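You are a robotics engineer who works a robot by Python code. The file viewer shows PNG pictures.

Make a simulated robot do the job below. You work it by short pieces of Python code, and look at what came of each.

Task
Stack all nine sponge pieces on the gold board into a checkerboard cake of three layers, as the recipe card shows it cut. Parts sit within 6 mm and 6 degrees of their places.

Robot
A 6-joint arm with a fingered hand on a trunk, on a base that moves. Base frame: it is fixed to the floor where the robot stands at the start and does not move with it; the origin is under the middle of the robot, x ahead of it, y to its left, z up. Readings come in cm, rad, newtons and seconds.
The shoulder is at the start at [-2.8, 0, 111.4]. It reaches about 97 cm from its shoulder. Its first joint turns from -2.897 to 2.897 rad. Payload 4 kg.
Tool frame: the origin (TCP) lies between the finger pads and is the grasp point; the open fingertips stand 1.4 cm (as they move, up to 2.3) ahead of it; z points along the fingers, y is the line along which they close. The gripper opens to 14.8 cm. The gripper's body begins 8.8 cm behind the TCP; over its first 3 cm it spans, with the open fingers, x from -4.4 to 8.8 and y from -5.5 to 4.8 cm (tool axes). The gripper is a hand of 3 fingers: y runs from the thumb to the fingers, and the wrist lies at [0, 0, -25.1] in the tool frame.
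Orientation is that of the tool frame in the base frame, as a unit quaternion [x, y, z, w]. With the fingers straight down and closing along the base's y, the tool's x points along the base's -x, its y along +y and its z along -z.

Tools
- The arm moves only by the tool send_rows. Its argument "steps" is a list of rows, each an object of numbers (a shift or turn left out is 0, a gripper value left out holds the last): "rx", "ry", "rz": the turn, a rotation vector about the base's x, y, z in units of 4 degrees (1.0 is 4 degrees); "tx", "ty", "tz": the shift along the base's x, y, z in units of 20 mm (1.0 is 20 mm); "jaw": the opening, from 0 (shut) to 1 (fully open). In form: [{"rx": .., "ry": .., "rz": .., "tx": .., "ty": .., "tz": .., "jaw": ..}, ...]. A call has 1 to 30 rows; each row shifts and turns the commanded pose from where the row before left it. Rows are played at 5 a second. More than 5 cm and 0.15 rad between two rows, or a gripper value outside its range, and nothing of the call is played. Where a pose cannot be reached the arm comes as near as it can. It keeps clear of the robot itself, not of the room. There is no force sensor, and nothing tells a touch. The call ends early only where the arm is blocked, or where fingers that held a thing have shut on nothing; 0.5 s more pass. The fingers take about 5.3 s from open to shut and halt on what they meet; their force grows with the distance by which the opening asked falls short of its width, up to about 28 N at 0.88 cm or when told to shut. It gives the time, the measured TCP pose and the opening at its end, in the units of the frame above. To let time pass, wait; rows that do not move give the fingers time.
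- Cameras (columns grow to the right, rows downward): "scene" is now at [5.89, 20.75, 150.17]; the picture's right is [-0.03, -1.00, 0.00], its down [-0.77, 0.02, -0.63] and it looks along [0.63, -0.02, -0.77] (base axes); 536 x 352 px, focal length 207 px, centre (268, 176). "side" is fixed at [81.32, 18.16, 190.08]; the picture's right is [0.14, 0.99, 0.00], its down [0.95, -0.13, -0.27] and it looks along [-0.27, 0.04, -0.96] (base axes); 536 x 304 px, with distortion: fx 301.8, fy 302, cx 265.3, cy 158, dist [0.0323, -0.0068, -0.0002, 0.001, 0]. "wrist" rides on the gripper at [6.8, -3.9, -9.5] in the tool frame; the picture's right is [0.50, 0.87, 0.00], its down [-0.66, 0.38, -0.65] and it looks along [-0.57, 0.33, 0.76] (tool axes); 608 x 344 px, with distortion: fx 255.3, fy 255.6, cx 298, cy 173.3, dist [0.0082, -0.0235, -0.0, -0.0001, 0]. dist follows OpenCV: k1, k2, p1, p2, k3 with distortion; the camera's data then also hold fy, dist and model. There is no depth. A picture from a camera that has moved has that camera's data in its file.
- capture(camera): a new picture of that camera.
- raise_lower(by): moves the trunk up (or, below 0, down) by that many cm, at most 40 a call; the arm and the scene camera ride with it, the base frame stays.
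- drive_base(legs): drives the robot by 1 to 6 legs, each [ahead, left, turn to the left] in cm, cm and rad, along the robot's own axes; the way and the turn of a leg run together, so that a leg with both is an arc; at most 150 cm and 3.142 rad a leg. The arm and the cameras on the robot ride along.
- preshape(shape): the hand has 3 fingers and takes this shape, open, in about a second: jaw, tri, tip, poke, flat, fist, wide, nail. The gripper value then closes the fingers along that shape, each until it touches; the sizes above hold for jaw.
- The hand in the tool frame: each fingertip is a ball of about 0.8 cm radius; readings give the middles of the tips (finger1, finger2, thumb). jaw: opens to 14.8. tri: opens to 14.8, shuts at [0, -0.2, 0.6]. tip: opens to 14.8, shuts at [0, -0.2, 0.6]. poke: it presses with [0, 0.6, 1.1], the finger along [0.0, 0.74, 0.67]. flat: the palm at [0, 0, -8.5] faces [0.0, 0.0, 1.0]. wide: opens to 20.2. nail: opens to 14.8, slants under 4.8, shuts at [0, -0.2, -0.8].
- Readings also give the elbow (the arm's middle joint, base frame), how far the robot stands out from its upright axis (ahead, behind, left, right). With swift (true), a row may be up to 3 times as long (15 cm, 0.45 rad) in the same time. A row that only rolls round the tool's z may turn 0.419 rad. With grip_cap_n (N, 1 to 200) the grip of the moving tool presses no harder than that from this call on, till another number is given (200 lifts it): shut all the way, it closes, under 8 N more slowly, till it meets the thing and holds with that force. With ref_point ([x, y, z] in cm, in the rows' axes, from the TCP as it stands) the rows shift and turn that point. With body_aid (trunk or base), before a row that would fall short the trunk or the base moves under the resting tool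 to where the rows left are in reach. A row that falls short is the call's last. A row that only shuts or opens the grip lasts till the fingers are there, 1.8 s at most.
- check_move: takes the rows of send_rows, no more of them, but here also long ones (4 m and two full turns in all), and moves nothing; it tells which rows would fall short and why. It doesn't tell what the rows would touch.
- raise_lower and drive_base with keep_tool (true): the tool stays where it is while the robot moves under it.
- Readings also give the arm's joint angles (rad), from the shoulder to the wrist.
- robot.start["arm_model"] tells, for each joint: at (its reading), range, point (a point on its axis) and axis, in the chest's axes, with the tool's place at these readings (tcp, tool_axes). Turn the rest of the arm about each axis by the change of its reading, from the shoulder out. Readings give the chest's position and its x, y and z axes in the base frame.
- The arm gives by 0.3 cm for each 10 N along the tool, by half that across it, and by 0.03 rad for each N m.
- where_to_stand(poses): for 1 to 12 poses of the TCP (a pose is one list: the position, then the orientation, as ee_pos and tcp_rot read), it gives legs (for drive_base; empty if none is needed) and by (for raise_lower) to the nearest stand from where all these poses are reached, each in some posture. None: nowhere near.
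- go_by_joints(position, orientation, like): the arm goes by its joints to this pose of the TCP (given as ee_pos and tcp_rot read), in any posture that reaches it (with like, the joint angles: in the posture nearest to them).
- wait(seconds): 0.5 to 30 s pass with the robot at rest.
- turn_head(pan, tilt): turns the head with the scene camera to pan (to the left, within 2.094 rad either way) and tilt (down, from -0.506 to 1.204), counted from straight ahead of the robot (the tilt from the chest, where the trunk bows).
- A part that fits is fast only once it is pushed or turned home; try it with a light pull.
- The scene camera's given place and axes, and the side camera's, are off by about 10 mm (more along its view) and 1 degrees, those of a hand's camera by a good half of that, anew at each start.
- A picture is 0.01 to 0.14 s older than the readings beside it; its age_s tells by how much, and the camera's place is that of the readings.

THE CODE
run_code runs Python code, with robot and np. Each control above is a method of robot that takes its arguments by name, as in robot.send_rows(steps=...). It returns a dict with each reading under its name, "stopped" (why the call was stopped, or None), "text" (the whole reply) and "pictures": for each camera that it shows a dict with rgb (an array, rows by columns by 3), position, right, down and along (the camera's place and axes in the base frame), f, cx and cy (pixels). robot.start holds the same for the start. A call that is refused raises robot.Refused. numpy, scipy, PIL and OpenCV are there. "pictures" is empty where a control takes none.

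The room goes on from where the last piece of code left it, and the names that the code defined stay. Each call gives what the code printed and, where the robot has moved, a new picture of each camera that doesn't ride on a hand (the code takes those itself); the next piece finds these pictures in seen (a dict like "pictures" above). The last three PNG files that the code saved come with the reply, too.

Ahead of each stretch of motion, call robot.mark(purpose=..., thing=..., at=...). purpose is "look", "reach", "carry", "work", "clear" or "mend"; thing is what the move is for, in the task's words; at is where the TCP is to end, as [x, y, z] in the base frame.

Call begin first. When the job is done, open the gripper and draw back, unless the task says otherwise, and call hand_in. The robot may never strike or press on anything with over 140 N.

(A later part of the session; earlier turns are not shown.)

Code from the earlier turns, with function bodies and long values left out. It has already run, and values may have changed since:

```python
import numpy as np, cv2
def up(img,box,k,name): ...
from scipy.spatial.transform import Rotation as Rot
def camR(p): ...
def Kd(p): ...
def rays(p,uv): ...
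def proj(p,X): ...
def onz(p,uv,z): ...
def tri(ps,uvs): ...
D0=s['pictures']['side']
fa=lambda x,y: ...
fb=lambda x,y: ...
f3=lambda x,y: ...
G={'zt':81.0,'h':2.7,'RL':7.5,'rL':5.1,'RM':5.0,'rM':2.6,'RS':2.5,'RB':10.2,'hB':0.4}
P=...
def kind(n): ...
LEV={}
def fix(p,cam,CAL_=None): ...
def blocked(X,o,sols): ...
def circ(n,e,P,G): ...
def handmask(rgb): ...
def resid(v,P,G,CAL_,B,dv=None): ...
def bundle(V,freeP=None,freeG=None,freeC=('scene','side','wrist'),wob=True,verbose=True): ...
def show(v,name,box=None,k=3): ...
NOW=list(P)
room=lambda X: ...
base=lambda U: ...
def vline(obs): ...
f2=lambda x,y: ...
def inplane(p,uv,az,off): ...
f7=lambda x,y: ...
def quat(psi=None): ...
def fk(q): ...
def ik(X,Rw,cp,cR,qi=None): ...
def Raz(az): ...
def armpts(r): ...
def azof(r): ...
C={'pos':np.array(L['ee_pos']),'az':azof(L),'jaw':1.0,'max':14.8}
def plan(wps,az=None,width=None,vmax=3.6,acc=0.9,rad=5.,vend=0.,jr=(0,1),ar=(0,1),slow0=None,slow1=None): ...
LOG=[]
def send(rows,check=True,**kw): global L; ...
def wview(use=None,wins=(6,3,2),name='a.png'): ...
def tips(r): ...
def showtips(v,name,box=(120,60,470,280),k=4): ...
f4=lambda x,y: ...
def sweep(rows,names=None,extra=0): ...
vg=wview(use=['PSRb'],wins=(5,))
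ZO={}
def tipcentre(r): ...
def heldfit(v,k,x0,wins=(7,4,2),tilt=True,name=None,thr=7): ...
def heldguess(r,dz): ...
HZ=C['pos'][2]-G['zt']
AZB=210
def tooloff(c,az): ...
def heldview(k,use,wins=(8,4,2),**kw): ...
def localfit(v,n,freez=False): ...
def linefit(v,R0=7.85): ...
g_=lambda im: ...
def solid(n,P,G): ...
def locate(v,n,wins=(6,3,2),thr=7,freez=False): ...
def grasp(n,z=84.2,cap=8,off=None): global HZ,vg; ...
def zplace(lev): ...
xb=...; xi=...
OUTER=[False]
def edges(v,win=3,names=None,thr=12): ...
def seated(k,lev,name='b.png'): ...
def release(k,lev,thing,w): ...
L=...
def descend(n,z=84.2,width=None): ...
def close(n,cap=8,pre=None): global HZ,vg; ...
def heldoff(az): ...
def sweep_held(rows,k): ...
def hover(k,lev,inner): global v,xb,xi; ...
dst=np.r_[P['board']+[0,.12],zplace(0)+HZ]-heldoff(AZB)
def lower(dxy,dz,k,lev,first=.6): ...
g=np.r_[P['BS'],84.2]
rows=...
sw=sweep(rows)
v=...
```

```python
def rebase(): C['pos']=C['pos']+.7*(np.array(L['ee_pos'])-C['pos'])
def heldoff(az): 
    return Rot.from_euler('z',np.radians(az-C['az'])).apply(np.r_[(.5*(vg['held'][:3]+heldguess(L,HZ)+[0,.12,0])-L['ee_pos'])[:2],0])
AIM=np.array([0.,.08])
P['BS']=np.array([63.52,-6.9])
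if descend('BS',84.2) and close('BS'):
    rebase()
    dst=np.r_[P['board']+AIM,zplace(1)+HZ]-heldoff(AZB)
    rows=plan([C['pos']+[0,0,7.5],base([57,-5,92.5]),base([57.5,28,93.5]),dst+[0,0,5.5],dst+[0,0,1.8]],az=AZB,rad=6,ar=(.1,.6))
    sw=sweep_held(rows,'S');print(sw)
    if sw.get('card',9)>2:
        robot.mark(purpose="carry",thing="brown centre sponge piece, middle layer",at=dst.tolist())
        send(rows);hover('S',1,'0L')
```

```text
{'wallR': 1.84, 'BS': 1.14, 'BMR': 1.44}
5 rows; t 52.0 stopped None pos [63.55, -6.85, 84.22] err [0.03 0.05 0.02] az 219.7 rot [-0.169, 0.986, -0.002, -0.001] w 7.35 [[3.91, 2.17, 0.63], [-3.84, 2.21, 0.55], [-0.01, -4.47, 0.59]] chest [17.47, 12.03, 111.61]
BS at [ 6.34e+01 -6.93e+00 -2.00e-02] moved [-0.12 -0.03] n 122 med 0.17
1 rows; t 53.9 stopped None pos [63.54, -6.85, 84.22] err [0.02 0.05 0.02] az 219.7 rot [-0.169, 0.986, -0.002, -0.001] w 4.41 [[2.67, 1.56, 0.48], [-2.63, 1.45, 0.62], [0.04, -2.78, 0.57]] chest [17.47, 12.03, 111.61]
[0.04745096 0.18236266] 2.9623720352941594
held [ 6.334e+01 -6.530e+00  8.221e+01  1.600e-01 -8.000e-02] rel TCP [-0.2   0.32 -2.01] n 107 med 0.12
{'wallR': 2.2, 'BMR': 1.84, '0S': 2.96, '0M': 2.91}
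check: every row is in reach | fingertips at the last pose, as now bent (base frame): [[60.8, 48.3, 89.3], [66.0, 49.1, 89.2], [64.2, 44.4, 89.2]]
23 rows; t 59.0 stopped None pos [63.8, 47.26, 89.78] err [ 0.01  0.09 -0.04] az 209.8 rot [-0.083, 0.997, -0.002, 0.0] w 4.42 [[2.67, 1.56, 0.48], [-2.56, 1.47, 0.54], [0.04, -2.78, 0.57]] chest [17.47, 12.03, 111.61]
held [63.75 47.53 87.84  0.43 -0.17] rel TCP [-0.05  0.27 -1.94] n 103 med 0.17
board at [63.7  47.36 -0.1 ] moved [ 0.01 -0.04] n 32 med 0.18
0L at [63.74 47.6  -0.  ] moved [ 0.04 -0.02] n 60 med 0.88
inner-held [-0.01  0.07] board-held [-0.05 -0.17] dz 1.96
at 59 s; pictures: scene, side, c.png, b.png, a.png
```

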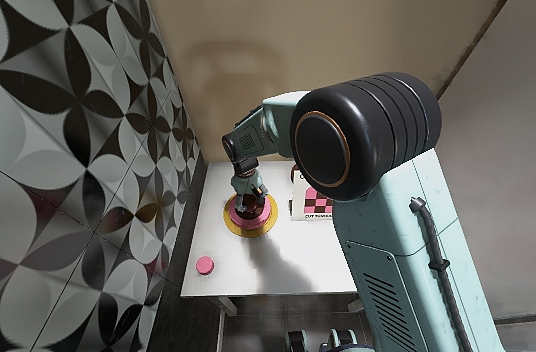

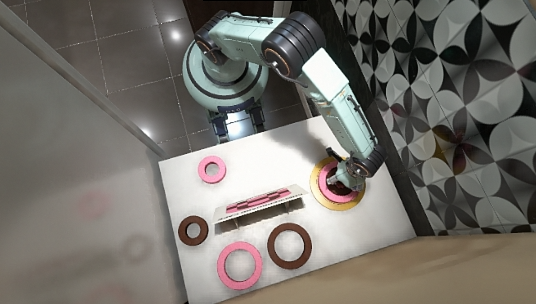

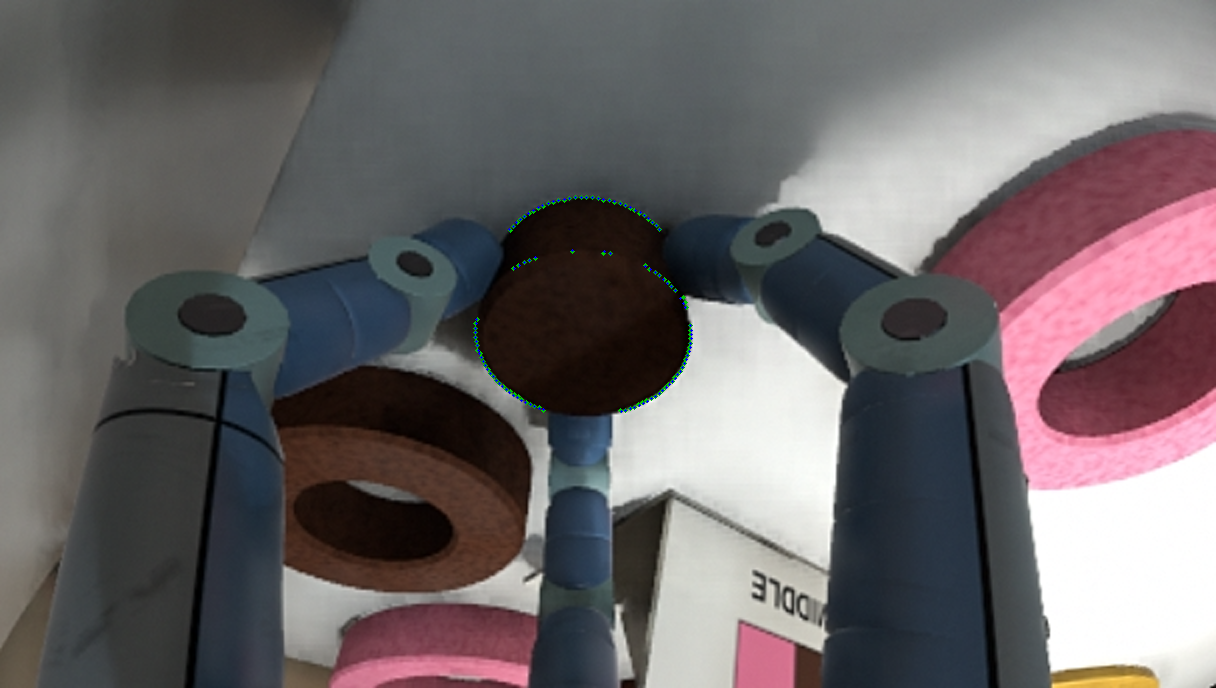

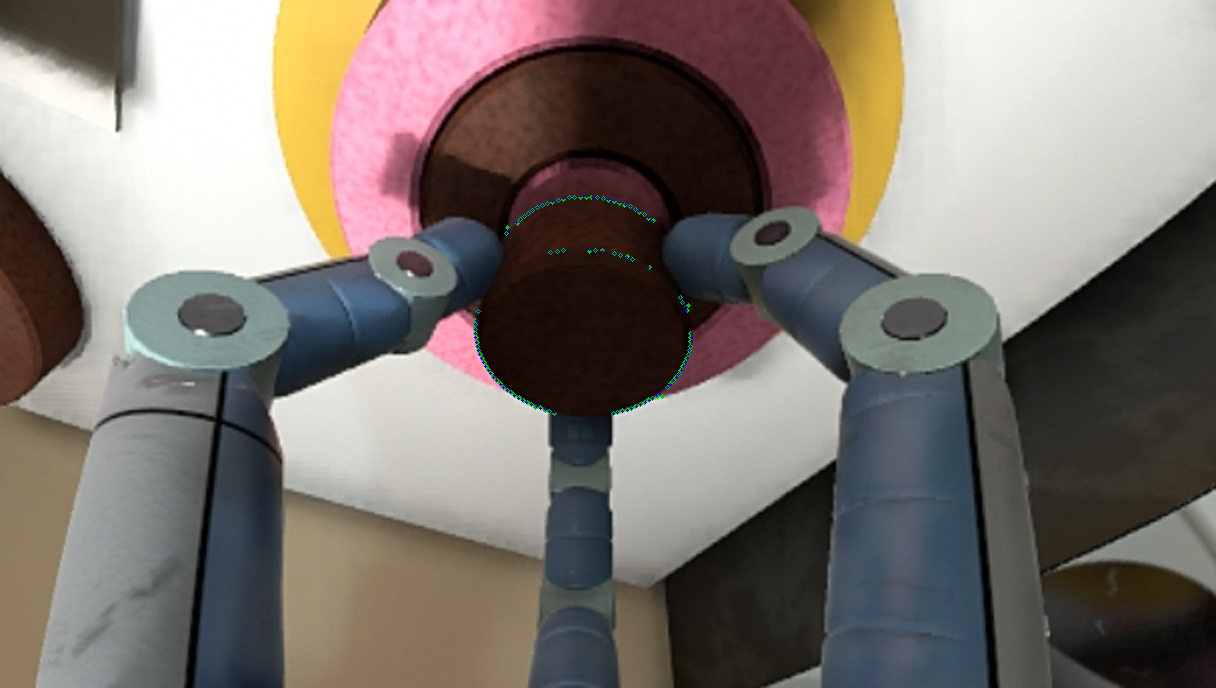

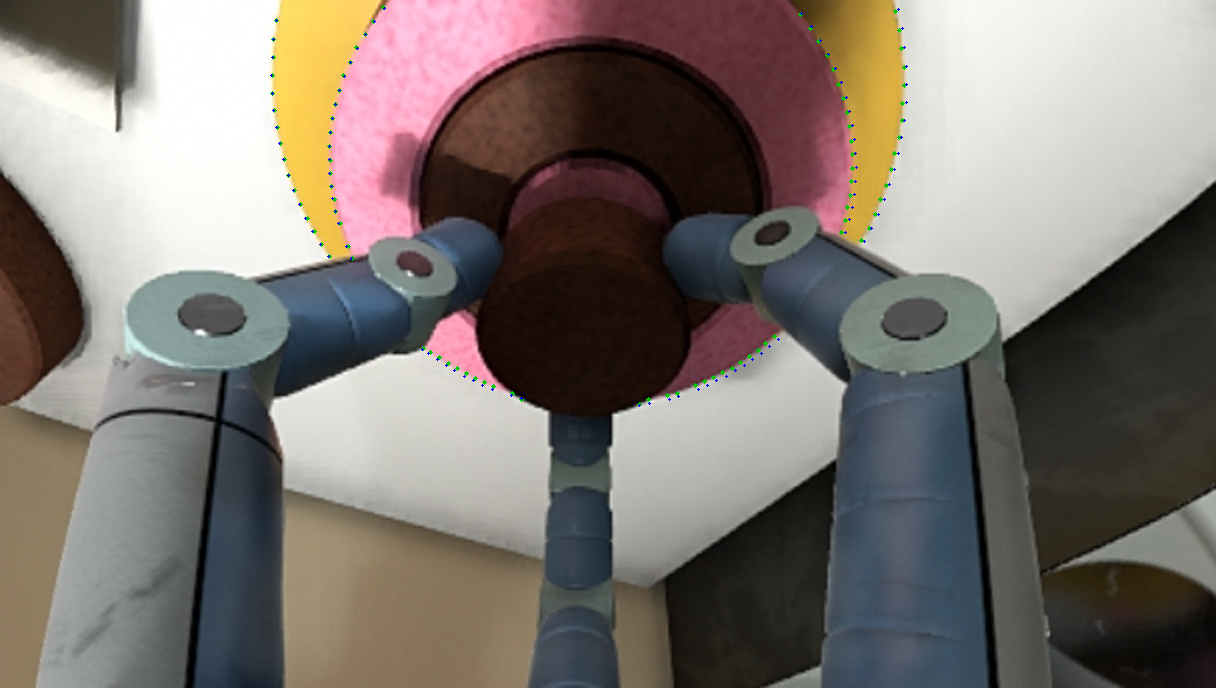

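```python
e=lower([-.05,-.12],1.93,'S',1)
if L['stopped'] is None and np.abs(e).max()<.3:
    e=release('S',1,"brown centre sponge piece, middle layer",7.)
    rebase();g=np.r_[P['PM'],84.2]
    rows=plan([C['pos']+[0,0,5.8],base([57,28,93.5]),g+[0,0,8],g+[0,0,3.3]],az=210,width=12.6,rad=6,jr=(.05,.6))
    sw=sweep(rows);print(sw)
    if min(sw.values())>.3 and sw.get('card',9)>2 and np.abs(e).max()<.35:
        robot.mark(purpose="reach",thing="pink middle sponge ring, middle layer",at=g.tolist())
        send(rows)
        v=wview(use=['PM']);locate(v,'PM',freez=True);show(v,'a.png',k=2)
```

```text
6 rows; t 60.4 stopped None pos [63.7, 47.06, 87.73] err [-0.04  0.01 -0.16] az 209.8 rot [-0.083, 0.997, -0.002, 0.0] w 4.42 [[2.67, 1.56, 0.48], [-2.56, 1.47, 0.54], [0.04, -2.78, 0.57]] chest [17.47, 12.03, 111.61]
held [63.11 47.13 86.37 -5.96  3.67] rel TCP [-0.59  0.07 -1.36] n 78 med 0.36
board at [63.59 47.44 -0.07] moved [-0.1   0.03] n 30 med 0.14
piece - place [-0.47 -0.3   0.47]
at 60 s; pictures: scene, side, b.png
```

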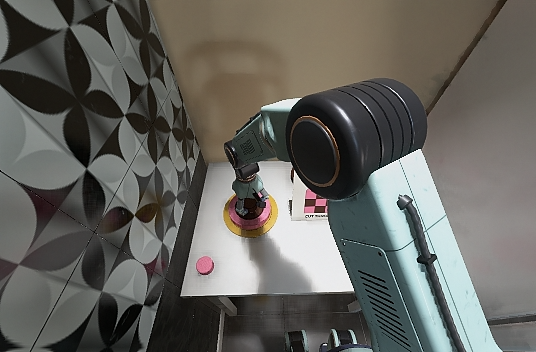

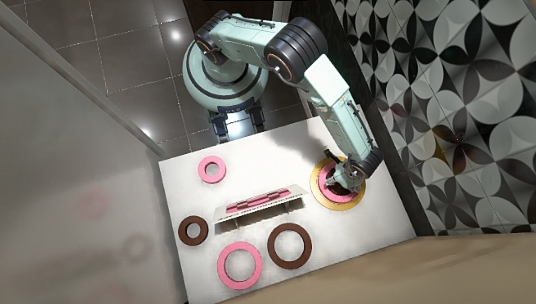

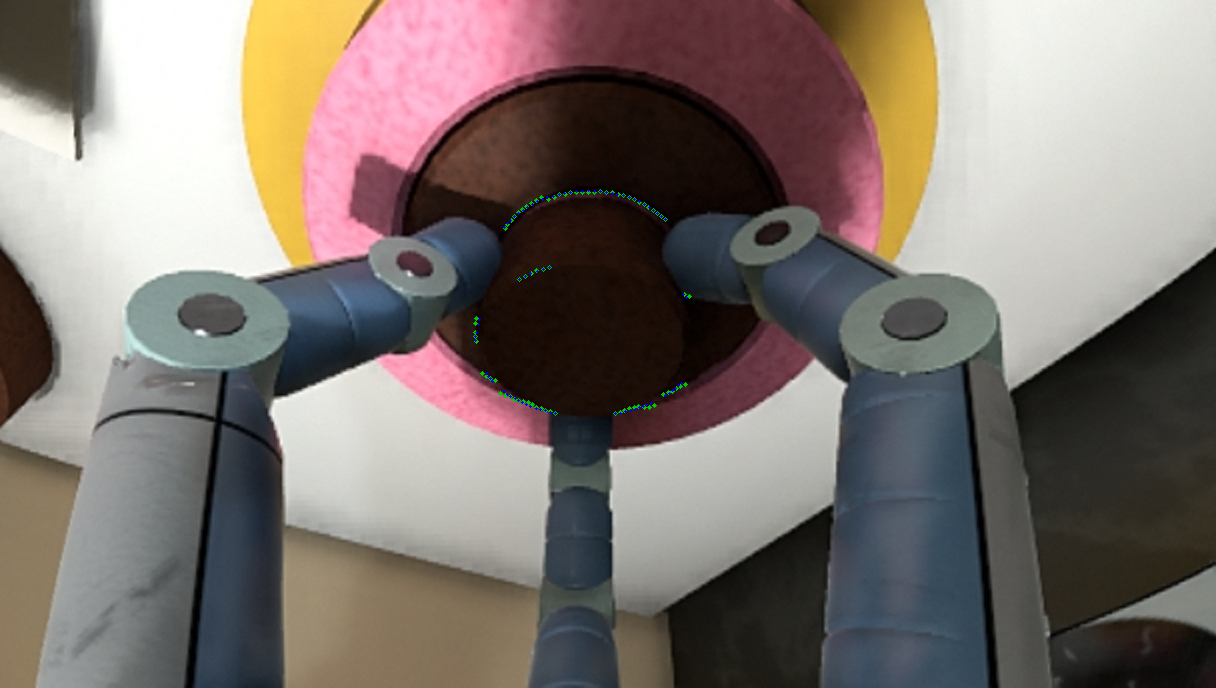

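```python
def seated2(lev,ref):
    p=fix(v['p'],'wrist');loc=(v['held'][:3]-p['position'])@camR(p)
    u=wview(use=['board'],wins=(3,));q=fix(u['p'],'wrist');x=q['position']+camR(q)@loc
    n=v['names'][-1]+'y'+str(len(LOG));P[n]=x[:2].copy();ZO[n]=x[2];u['names'].append(n)
    xb=locate(u,'board',freez=True)[0];OUTER[0]=True;xr=locate(u,ref,freez=True)[0];OUTER[0]=False
    e=x-xb-[0,0,zplace(lev)];print('piece - place',e.round(2),'vs',ref,(x-xr-[0,0,zplace(lev)]).round(2))
    up(g_(u['p']['rgb']),(0,0,608,344),2,'b.png');return e
e=seated2(1,'0L')
```

```text
board at [63.59 47.44 -0.07] moved [-0.1   0.03] n 30 med 0.11
0L at [63.61 47.65 -0.11] moved [-0.09  0.03] n 74 med 0.16
piece - place [-0.02 -0.01 -0.07] vs 0L [-0.05 -0.22 -0.03]
at 60 s; pictures: b.png
```

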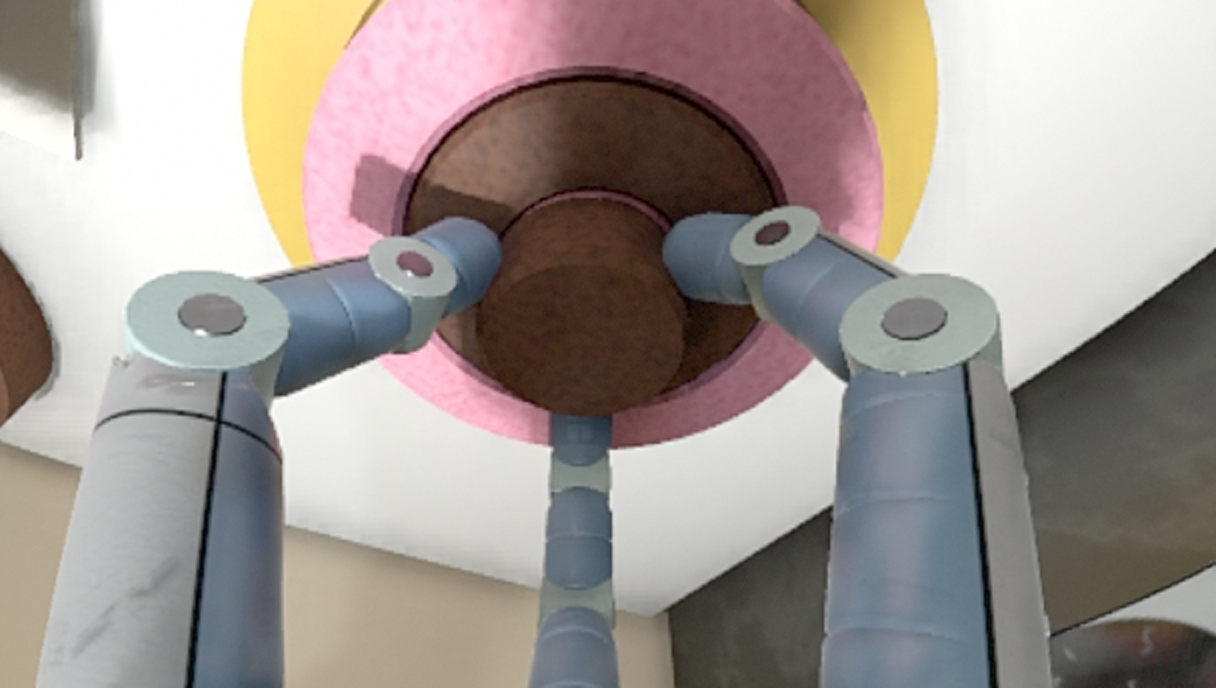

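```python
def release(k,lev,thing,w,e):
    a=robot.capture(camera='wrist')['pictures']['wrist']['rgb']
    robot.mark(purpose="clear",thing=thing,at=C['pos'].tolist())
    send([{'jaw':w/C['max']}],check=False)
    b=robot.capture(camera='wrist')['pictures']['wrist']['rgb']
    im=np.hstack([g_(a)[20:290,140:440],g_(b)[20:290,140:440]]) if k!='L' else np.vstack([g_(a)[:280],g_(b)[:280]])
    up(im,(0,0,im.shape[1],im.shape[0]),2.5 if k!='L' else 2,'b.png')
    n=str(lev)+k;P[n]=P['board']+e[:2];LEV[n]=lev;NOW.append(n);return a,b
a,b=release('S',1,"brown centre sponge piece, middle layer",7.,e)
for im in (a,b): print(im[90:104,288:296,0].mean(1).round(0),im[200:212,308:312,0].mean(1).round(0))
rebase();g=np.r_[P['PM'],84.2]
rows=plan([C['pos']+[0,0,5.8],base([57,28,93.5]),g+[0,0,8],g+[0,0,3.3]],az=210,width=12.6,rad=6,jr=(.05,.6))
sw=sweep(rows);print(sw)
if min(sw.values())>.3 and sw.get('card',9)>2:
    robot.mark(purpose="reach",thing="pink middle sponge ring, middle layer",at=g.tolist())
    send(rows)
    v=wview(use=['PM']);locate(v,'PM',freez=True);show(v,'a.png',k=2)
```

```text
1 rows; t 61.6 stopped None pos [63.71, 47.07, 87.77] err [-0.03  0.02 -0.12] az 209.8 rot [-0.083, 0.997, -0.002, 0.0] w 6.98 [[3.71, 2.15, 0.58], [-3.69, 2.12, 0.55], [0.03, -4.3, 0.59]] chest [17.47, 12.03, 111.61]
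[14. 14. 14.  8.  8. 18. 44. 54. 48. 23. 20. 20. 21. 24.] [21. 20. 22. 22. 22. 30. 39. 49. 50. 50. 52. 52.]
[19. 19. 18. 10. 16. 35. 58. 46. 30. 26. 26. 27. 29. 30.] [24. 25. 26. 27. 29. 36. 42. 47. 49. 50. 52. 52.]
{'PM': 2.22, '0S': 1.57, '0M': 1.03, '0L': 1.04, '1S': 0.78}
check: every row is in reach | fingertips at the last pose, as now bent (base frame): [[49.4, 4.5, 87.0], [56.7, 5.6, 87.0], [54.1, -1.3, 87.0]]
20 rows; t 66.0 stopped None pos [53.44, 3.06, 87.5] err [-0.02  0.09  0.  ] az 209.9 rot [-0.084, 0.996, 0.001, 0.001] w 12.57 [[6.2, 3.46, 0.6], [-6.21, 3.48, 0.56], [0.0, -7.13, 0.6]] chest [17.46, 12.04, 111.61]
PM at [53.41  2.96  0.08] moved [-0.05 -0.01] n 274 med 0.18
at 66 s; pictures: scene, side, b.png, a.png
```

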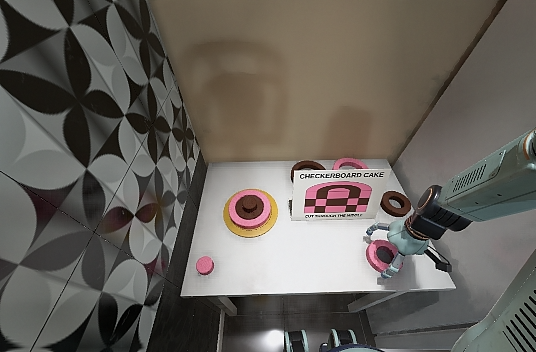

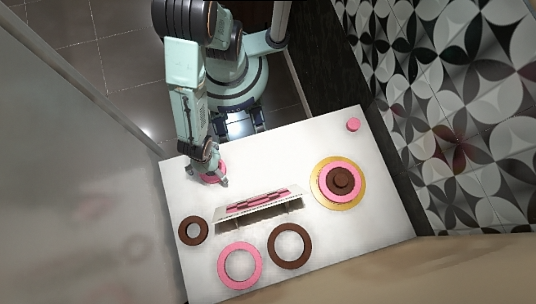

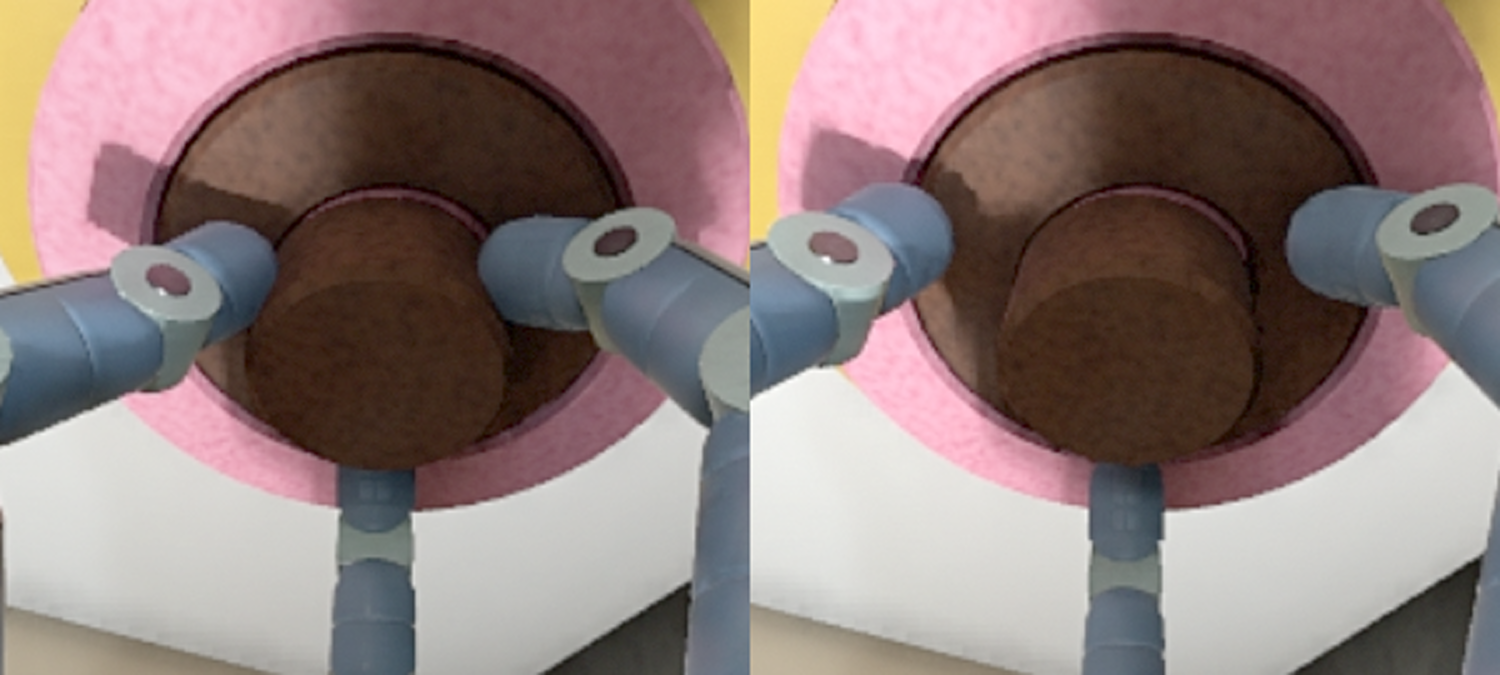

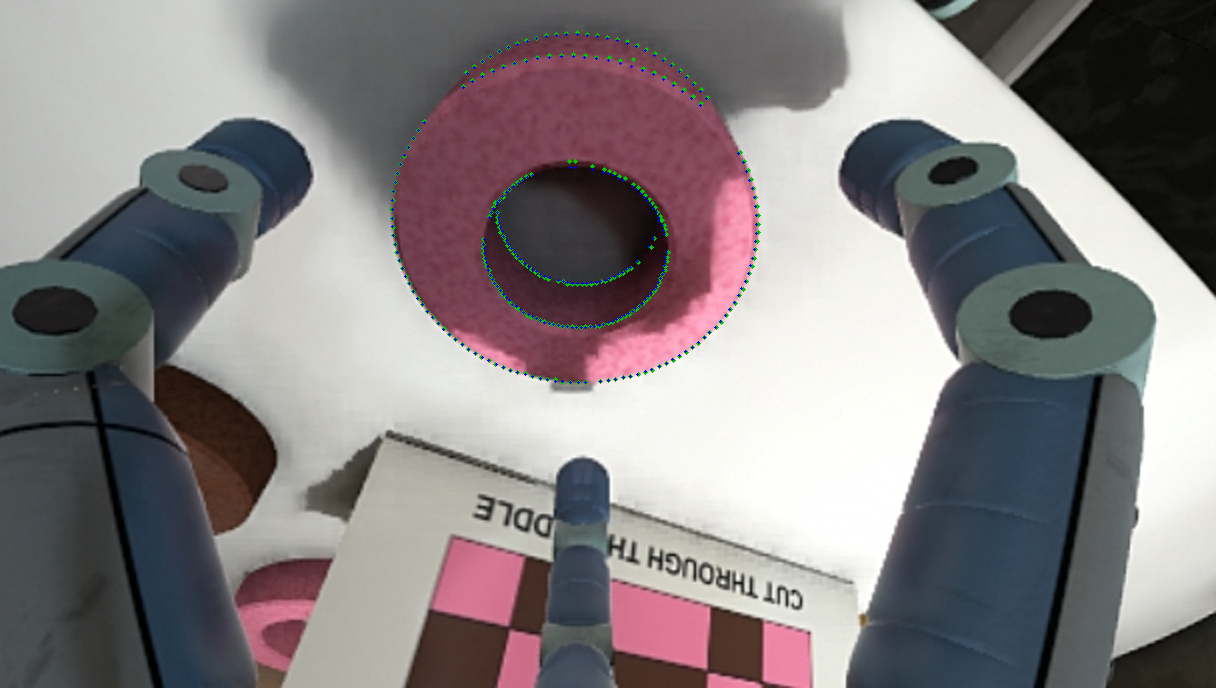

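```python
HH=2.9
if descend('PM',84.15) and close('PM'):
    rebase()
    dst=np.r_[P['board']+AIM*.5,zplace(1)+HZ]-heldoff(AZB)
    rows=plan([C['pos']+[0,0,7.5],base([57.5,30,94]),dst+[0,0,6.8],dst+[0,0,3.8]],az=AZB,rad=6)
    sw=sweep_held(rows,'M');print(sw)
    if sw.get('card',9)>2:
        robot.mark(purpose="carry",thing="pink middle sponge ring, middle layer",at=dst.tolist())
        send(rows);hover('M',1,'1S');OUTER[0]=True;xr=locate(v,'0L',freez=True)[0];OUTER[0]=False;print('0L-held',(xr[:2]-v['held'][:2]).round(2))
        up(g_(v['p']['rgb']),(0,0,608,344),2,'c.png')
```

```text
{'PM': 1.22}
5 rows; t 67.4 stopped None pos [53.55, 2.91, 84.34] err [ 0.09 -0.06  0.19] az 209.9 rot [-0.084, 0.996, 0.001, 0.001] w 12.57 [[6.2, 3.46, 0.6], [-6.21, 3.48, 0.56], [0.0, -7.13, 0.6]] chest [17.47, 12.03, 111.61]
PM at [5.34e+01 3.03e+00 3.00e-02] moved [-0.07  0.06] n 286 med 0.24
1 rows; t 69.3 stopped None pos [53.56, 2.91, 84.33] err [ 0.1  -0.06  0.18] az 209.9 rot [-0.084, 0.996, 0.001, 0.001] w 9.41 [[4.77, 2.72, 0.63], [-4.63, 2.61, 0.61], [-0.03, -5.78, 0.65]] chest [17.47, 12.03, 111.61]
[ 0.10411688 -0.25044247] 5.531183759133423
held [ 5.339e+01  2.830e+00  8.216e+01  6.000e-02 -3.400e-01] rel TCP [-0.17 -0.08 -2.17] n 266 med 0.19
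{}
check: every row is in reach | fingertips at the last pose, as now bent (base frame): [[58.6, 49.4, 91.2], [67.8, 50.9, 91.2], [64.7, 41.8, 91.2]]
20 rows; t 73.7 stopped None pos [63.73, 47.6, 91.73] err [-0.07  0.05 -0.1 ] az 209.9 rot [-0.084, 0.996, 0.0, 0.0] w 9.4 [[4.7, 2.64, 0.57], [-4.63, 2.61, 0.61], [-0.03, -5.78, 0.65]] chest [17.48, 12.04, 111.61]
held [63.68 47.34 89.7  -0.   -0.09] rel TCP [-0.05 -0.26 -2.03] n 271 med 0.21
board at [ 6.36e+01  4.73e+01 -1.00e-02] moved [-0.08 -0.1 ] n 22 med 0.17
1S at [64.12 47.45  0.  ] moved [0.45 0.06] n 23 med 0.29
inner-held [0.44 0.11] board-held [-0.08 -0.04] dz 3.83
0L at [ 6.364e+01  4.754e+01 -1.000e-02] moved [-0.06 -0.09] n 23 med 0.24
0L-held [-0.04  0.2 ]
at 74 s; pictures: scene, side, b.png, a.png, c.png
```

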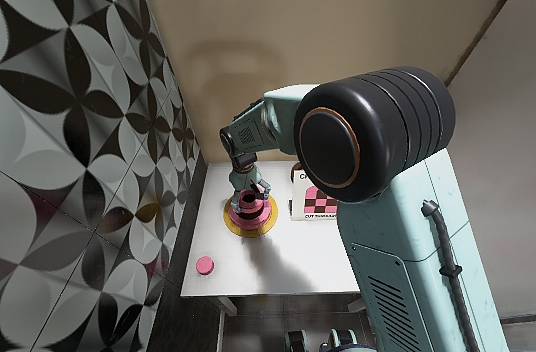

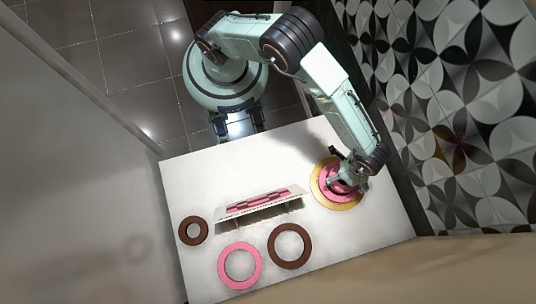

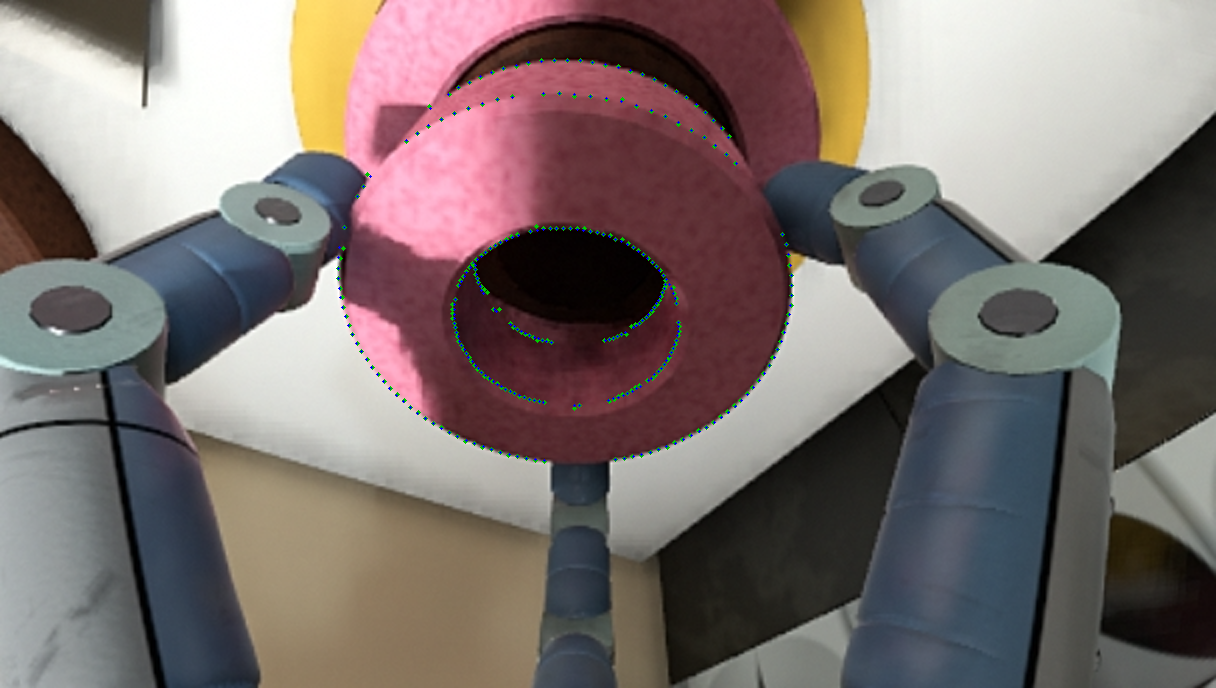

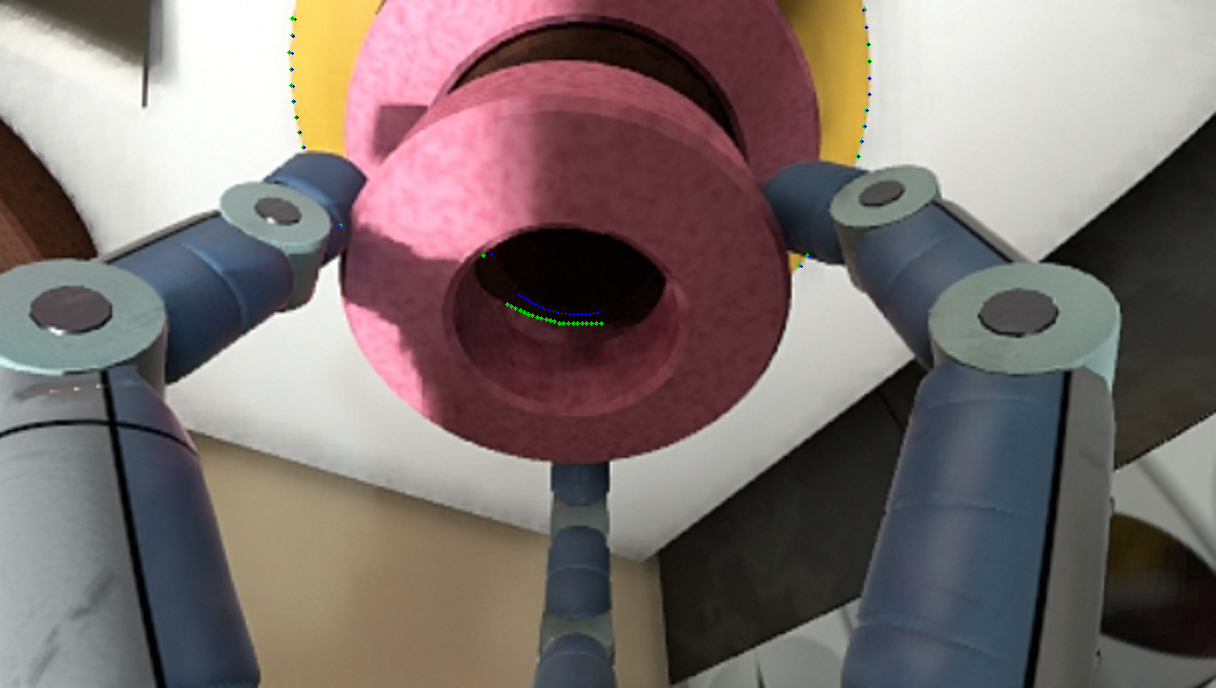

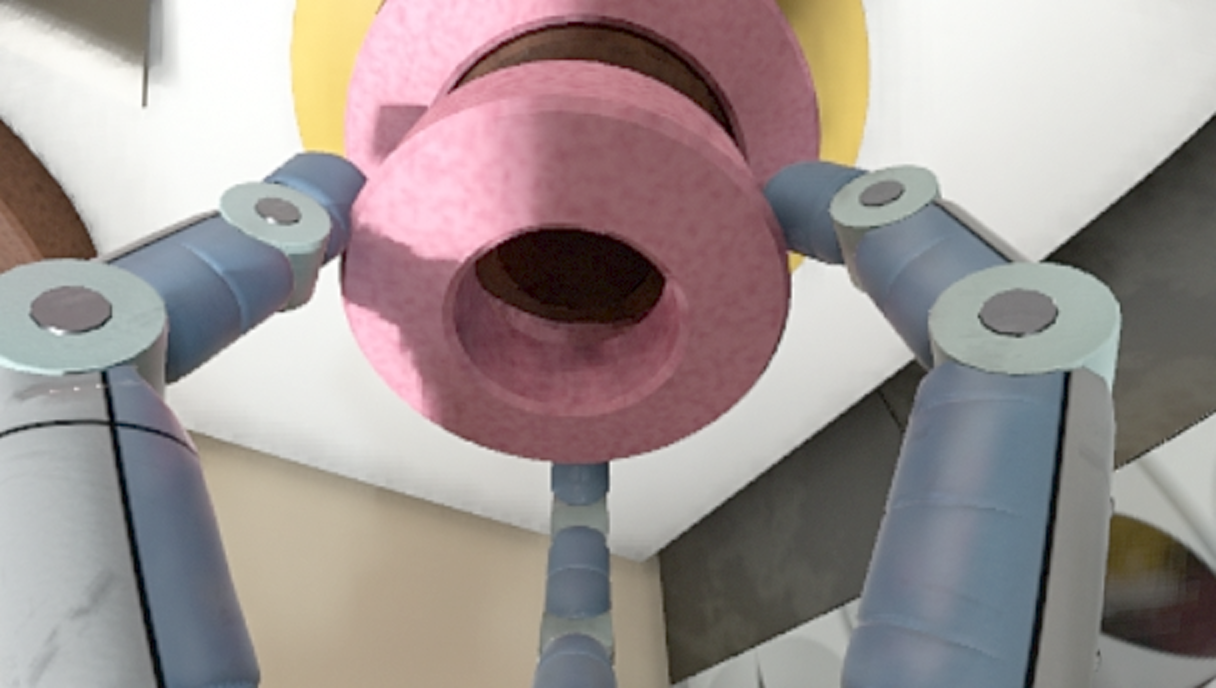

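```python
def lower(dxy,dz,k,lev,ref,first=.6):
    p0=C['pos'].copy()
    send(plan([p0+[dxy[0],dxy[1],-first],p0+[dxy[0],dxy[1],-dz]],vmax=.7,acc=.3,rad=.4),check=False)
    seated(k,lev,name='a.png');return seated2(lev,ref)
e=lower([-.08,-.02],3.85,'M',1,'0L')
```

```text
8 rows; t 75.7 stopped None pos [63.6, 47.49, 87.95] err [-0.12 -0.04 -0.03] az 209.9 rot [-0.084, 0.996, 0.001, 0.001] w 9.37 [[4.61, 2.67, 0.6], [-4.63, 2.61, 0.61], [-0.03, -5.78, 0.65]] chest [17.47, 12.03, 111.61]
held [63.48 47.34 86.28 -1.23  4.21] rel TCP [-0.12 -0.15 -1.67] n 109 med 0.7
board at [63.68 47.49  0.07] moved [-0.01  0.08] n 29 med 0.13
piece - place [-0.19 -0.14  0.33]
board at [63.68 47.49  0.07] moved [-0.01  0.09] n 28 med 0.14
0L at [6.368e+01 4.770e+01 2.000e-02] moved [-0.02  0.07] n 43 med 0.16
piece - place [-0.12  0.03  0.01] vs 0L [-0.13 -0.18  0.06]
at 76 s; pictures: scene, side, a.png, b.png
```

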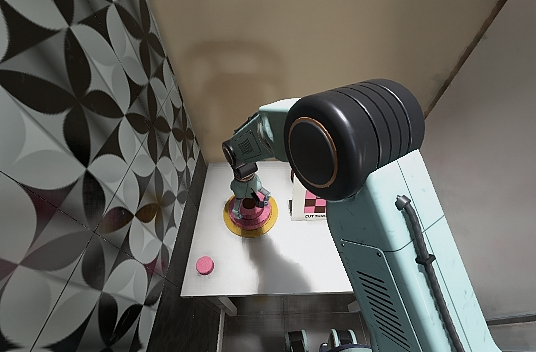

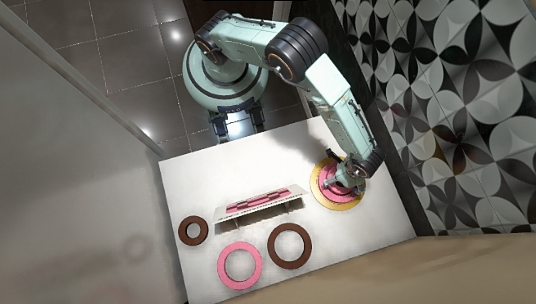

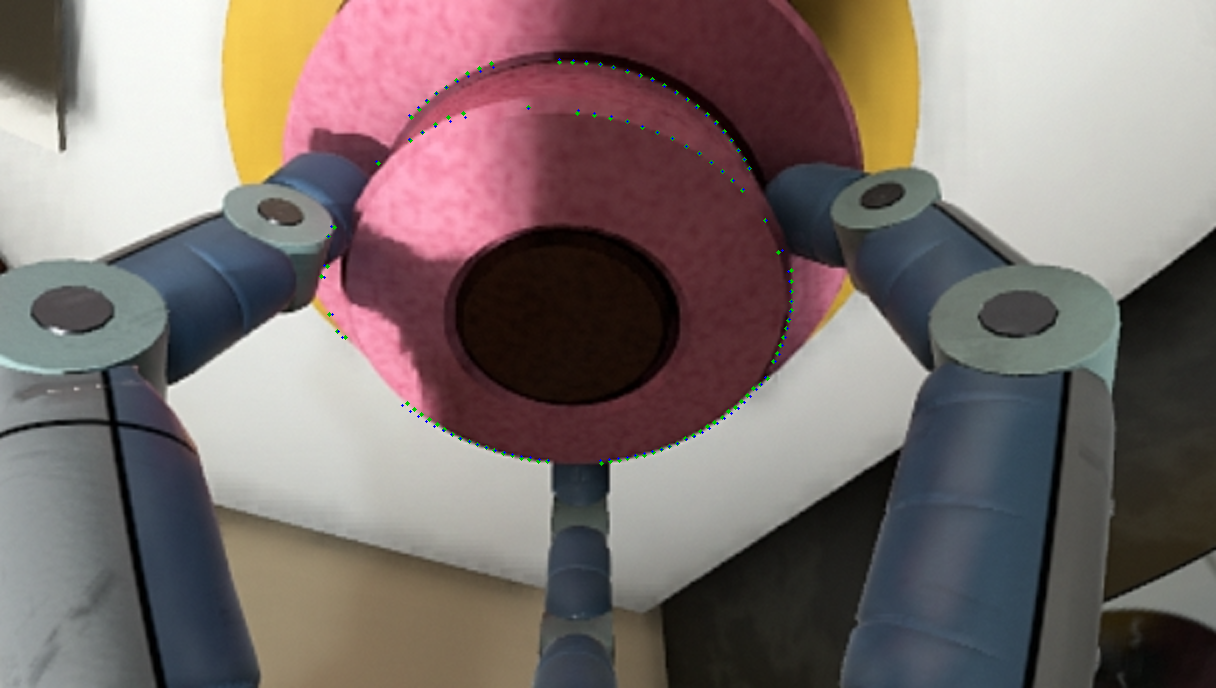

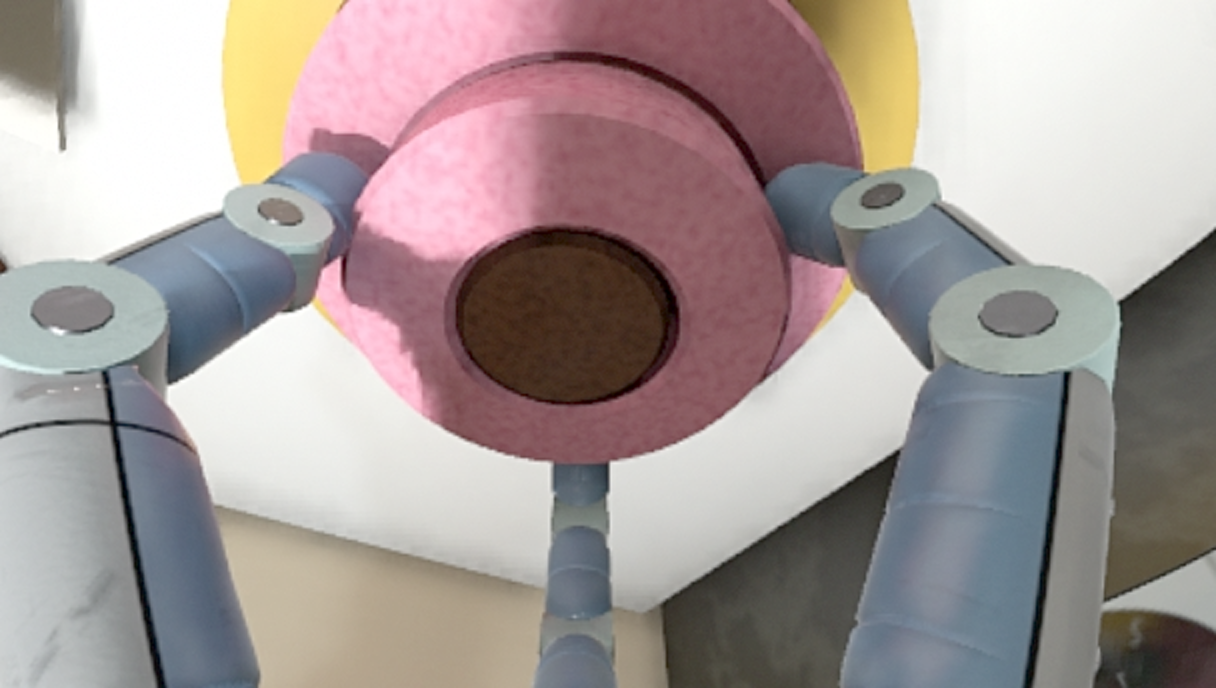

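```python
a,b=release('M',1,"pink middle sponge ring, middle layer",11.8,e)
rebase();g=np.r_[P['BL'],83.85];print(room(g))
rows=plan([C['pos']+[0,0,5.8],base([85.8,34,93.5]),base([86.2,13,91.5]),g+[0,0,3.1]],az=245,width=17.6,rad=6,jr=(.1,.7),ar=(.15,.6),vmax=3.2,acc=.8)
sw=sweep(rows);print(sw);print(robot.check_move(steps=rows+[{'tz':-1.6}])['text'])
```

```text
1 rows; t 77.0 stopped None pos [63.61, 47.5, 88.0] err [-0.11 -0.03  0.02] az 209.9 rot [-0.084, 0.996, 0.001, 0.001] w 11.81 [[5.86, 3.32, 0.64], [-5.81, 3.37, 0.62], [-0.01, -6.68, 0.59]] chest [17.47, 12.03, 111.61]
[86.4182937 12.5415829 83.85     ]
{'card': 2.2, 'PL2': 2.89, 'BL': 1.81, '0M': 1.74, '0L': 1.21, '1M': 0.76}
every row is in reach
fingertips at the last pose, as now bent (base frame): [[76.6, 25.2, 83.1], [84.8, 33.4, 83.1], [87.7, 22.2, 83.1]]
at 77 s; pictures: scene, side, b.png
```

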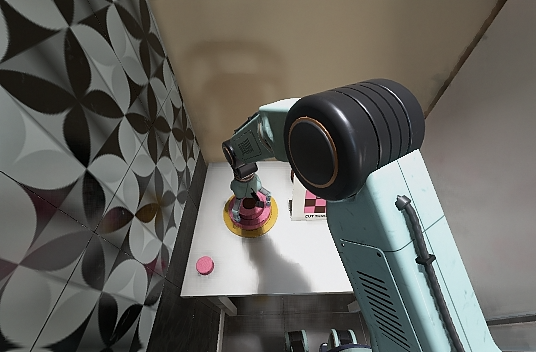

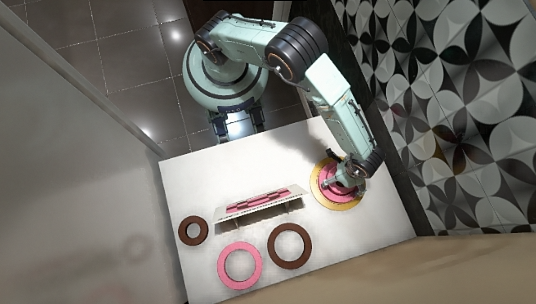

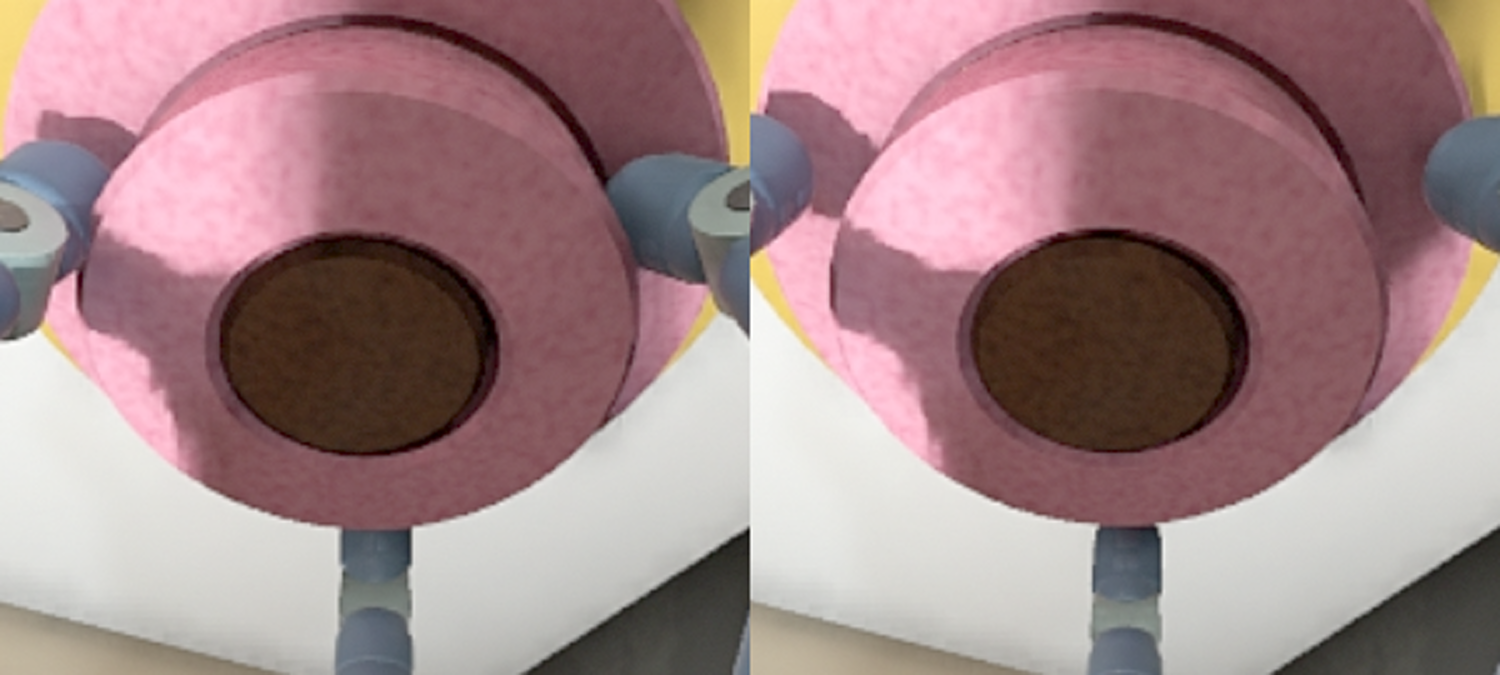

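```python
Df=fix(D0,'side')
ft=room(onz(Df,[fb(441,697),fb(693,620)],81.9));print(ft)
def onw(p,uv,w):
    o=room(p['position']);d=room(rays(p,[uv])[0]);return o+d*(w-o[1])/d[1]
print(onw(Df,fb(421,647),ft[0,1]),onw(Df,fb(428,665),ft[0,1]),onw(Df,fb(692,560),ft[1,1]))
rows=plan([C['pos']+[0,0,5.8],base([87.3,35,93.5]),base([87.2,12.8,91.3]),g+[0,0,3.1]],az=243,width=17.6,rad=6,jr=(.1,.7),ar=(.15,.6),vmax=3.2,acc=.8)
sw=sweep(rows);print(sw)
up(D0['rgb'],(205,180,315,240),10,'c.png')
```

```text
[[76.17145795 -2.77180736 81.9       ]
 [76.22214164 15.70391346 81.9       ]]
[73.04243053 -2.77180736 87.80257946] [74.14657145 -2.77180736 85.9195711 ] [73.29367408 15.70391346 93.02660461]
{'card': 2.91, 'PL2': 2.64, 'BL': 1.81, '0M': 1.73, '0L': 1.2, '1M': 0.76}
at 77 s; pictures: c.png
```

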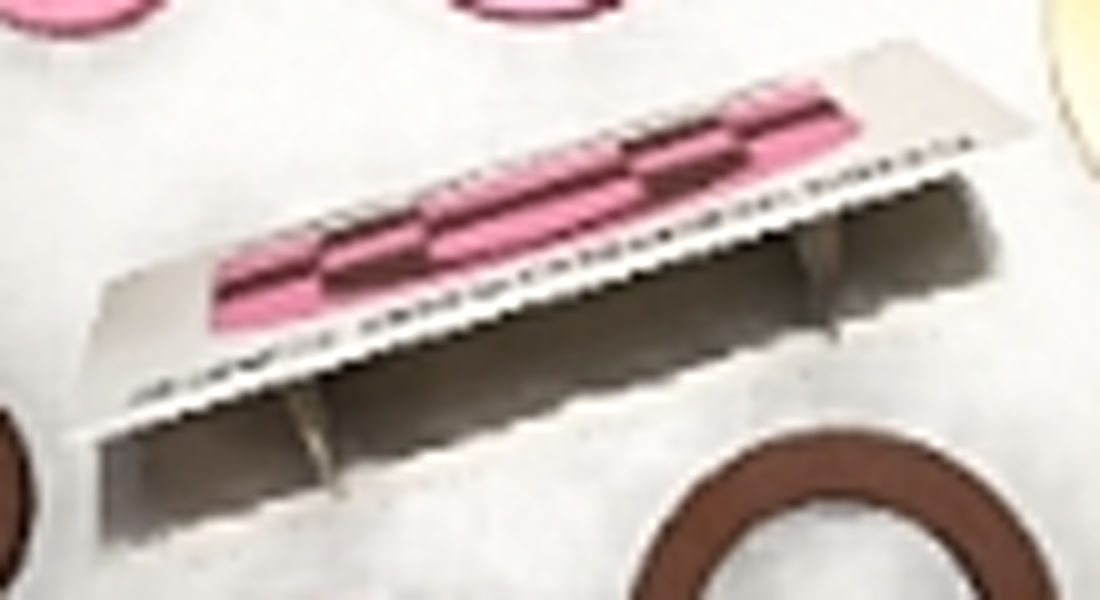

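```python
robot.mark(purpose="reach",thing="brown outer sponge ring, middle layer",at=g.tolist())
send(rows)
v=wview(use=['BL','PL2']);x=locate(v,'BL',freez=True)[0];show(v,'a.png',k=2);print(room(tips(L)))
```

```text
check: every row is in reach | fingertips at the last pose, as now bent (base frame): [[76.5, 25.5, 86.3], [85.1, 33.3, 86.3], [87.6, 22.1, 86.3]]
18 rows; t 81.0 stopped None pos [83.03, 27.06, 86.65] err [-0.03  0.1  -0.3 ] az 243.1 rot [-0.365, 0.931, 0.001, -0.001] w 17.55 [[8.27, 4.78, -0.32], [-8.37, 4.83, -0.27], [0.03, -9.6, -0.27]] chest [17.46, 12.04, 111.61]
BL at [ 8.290e+01  2.674e+01 -7.000e-02] moved [-0.15 -0.22] n 222 med 0.43
[[76.86983981 12.1371686  86.99175038]
 [90.78327695 21.26438868 86.92304348]
 [91.62438714  4.58875809 86.89514938]]
at 81 s; pictures: scene, side, a.png
```

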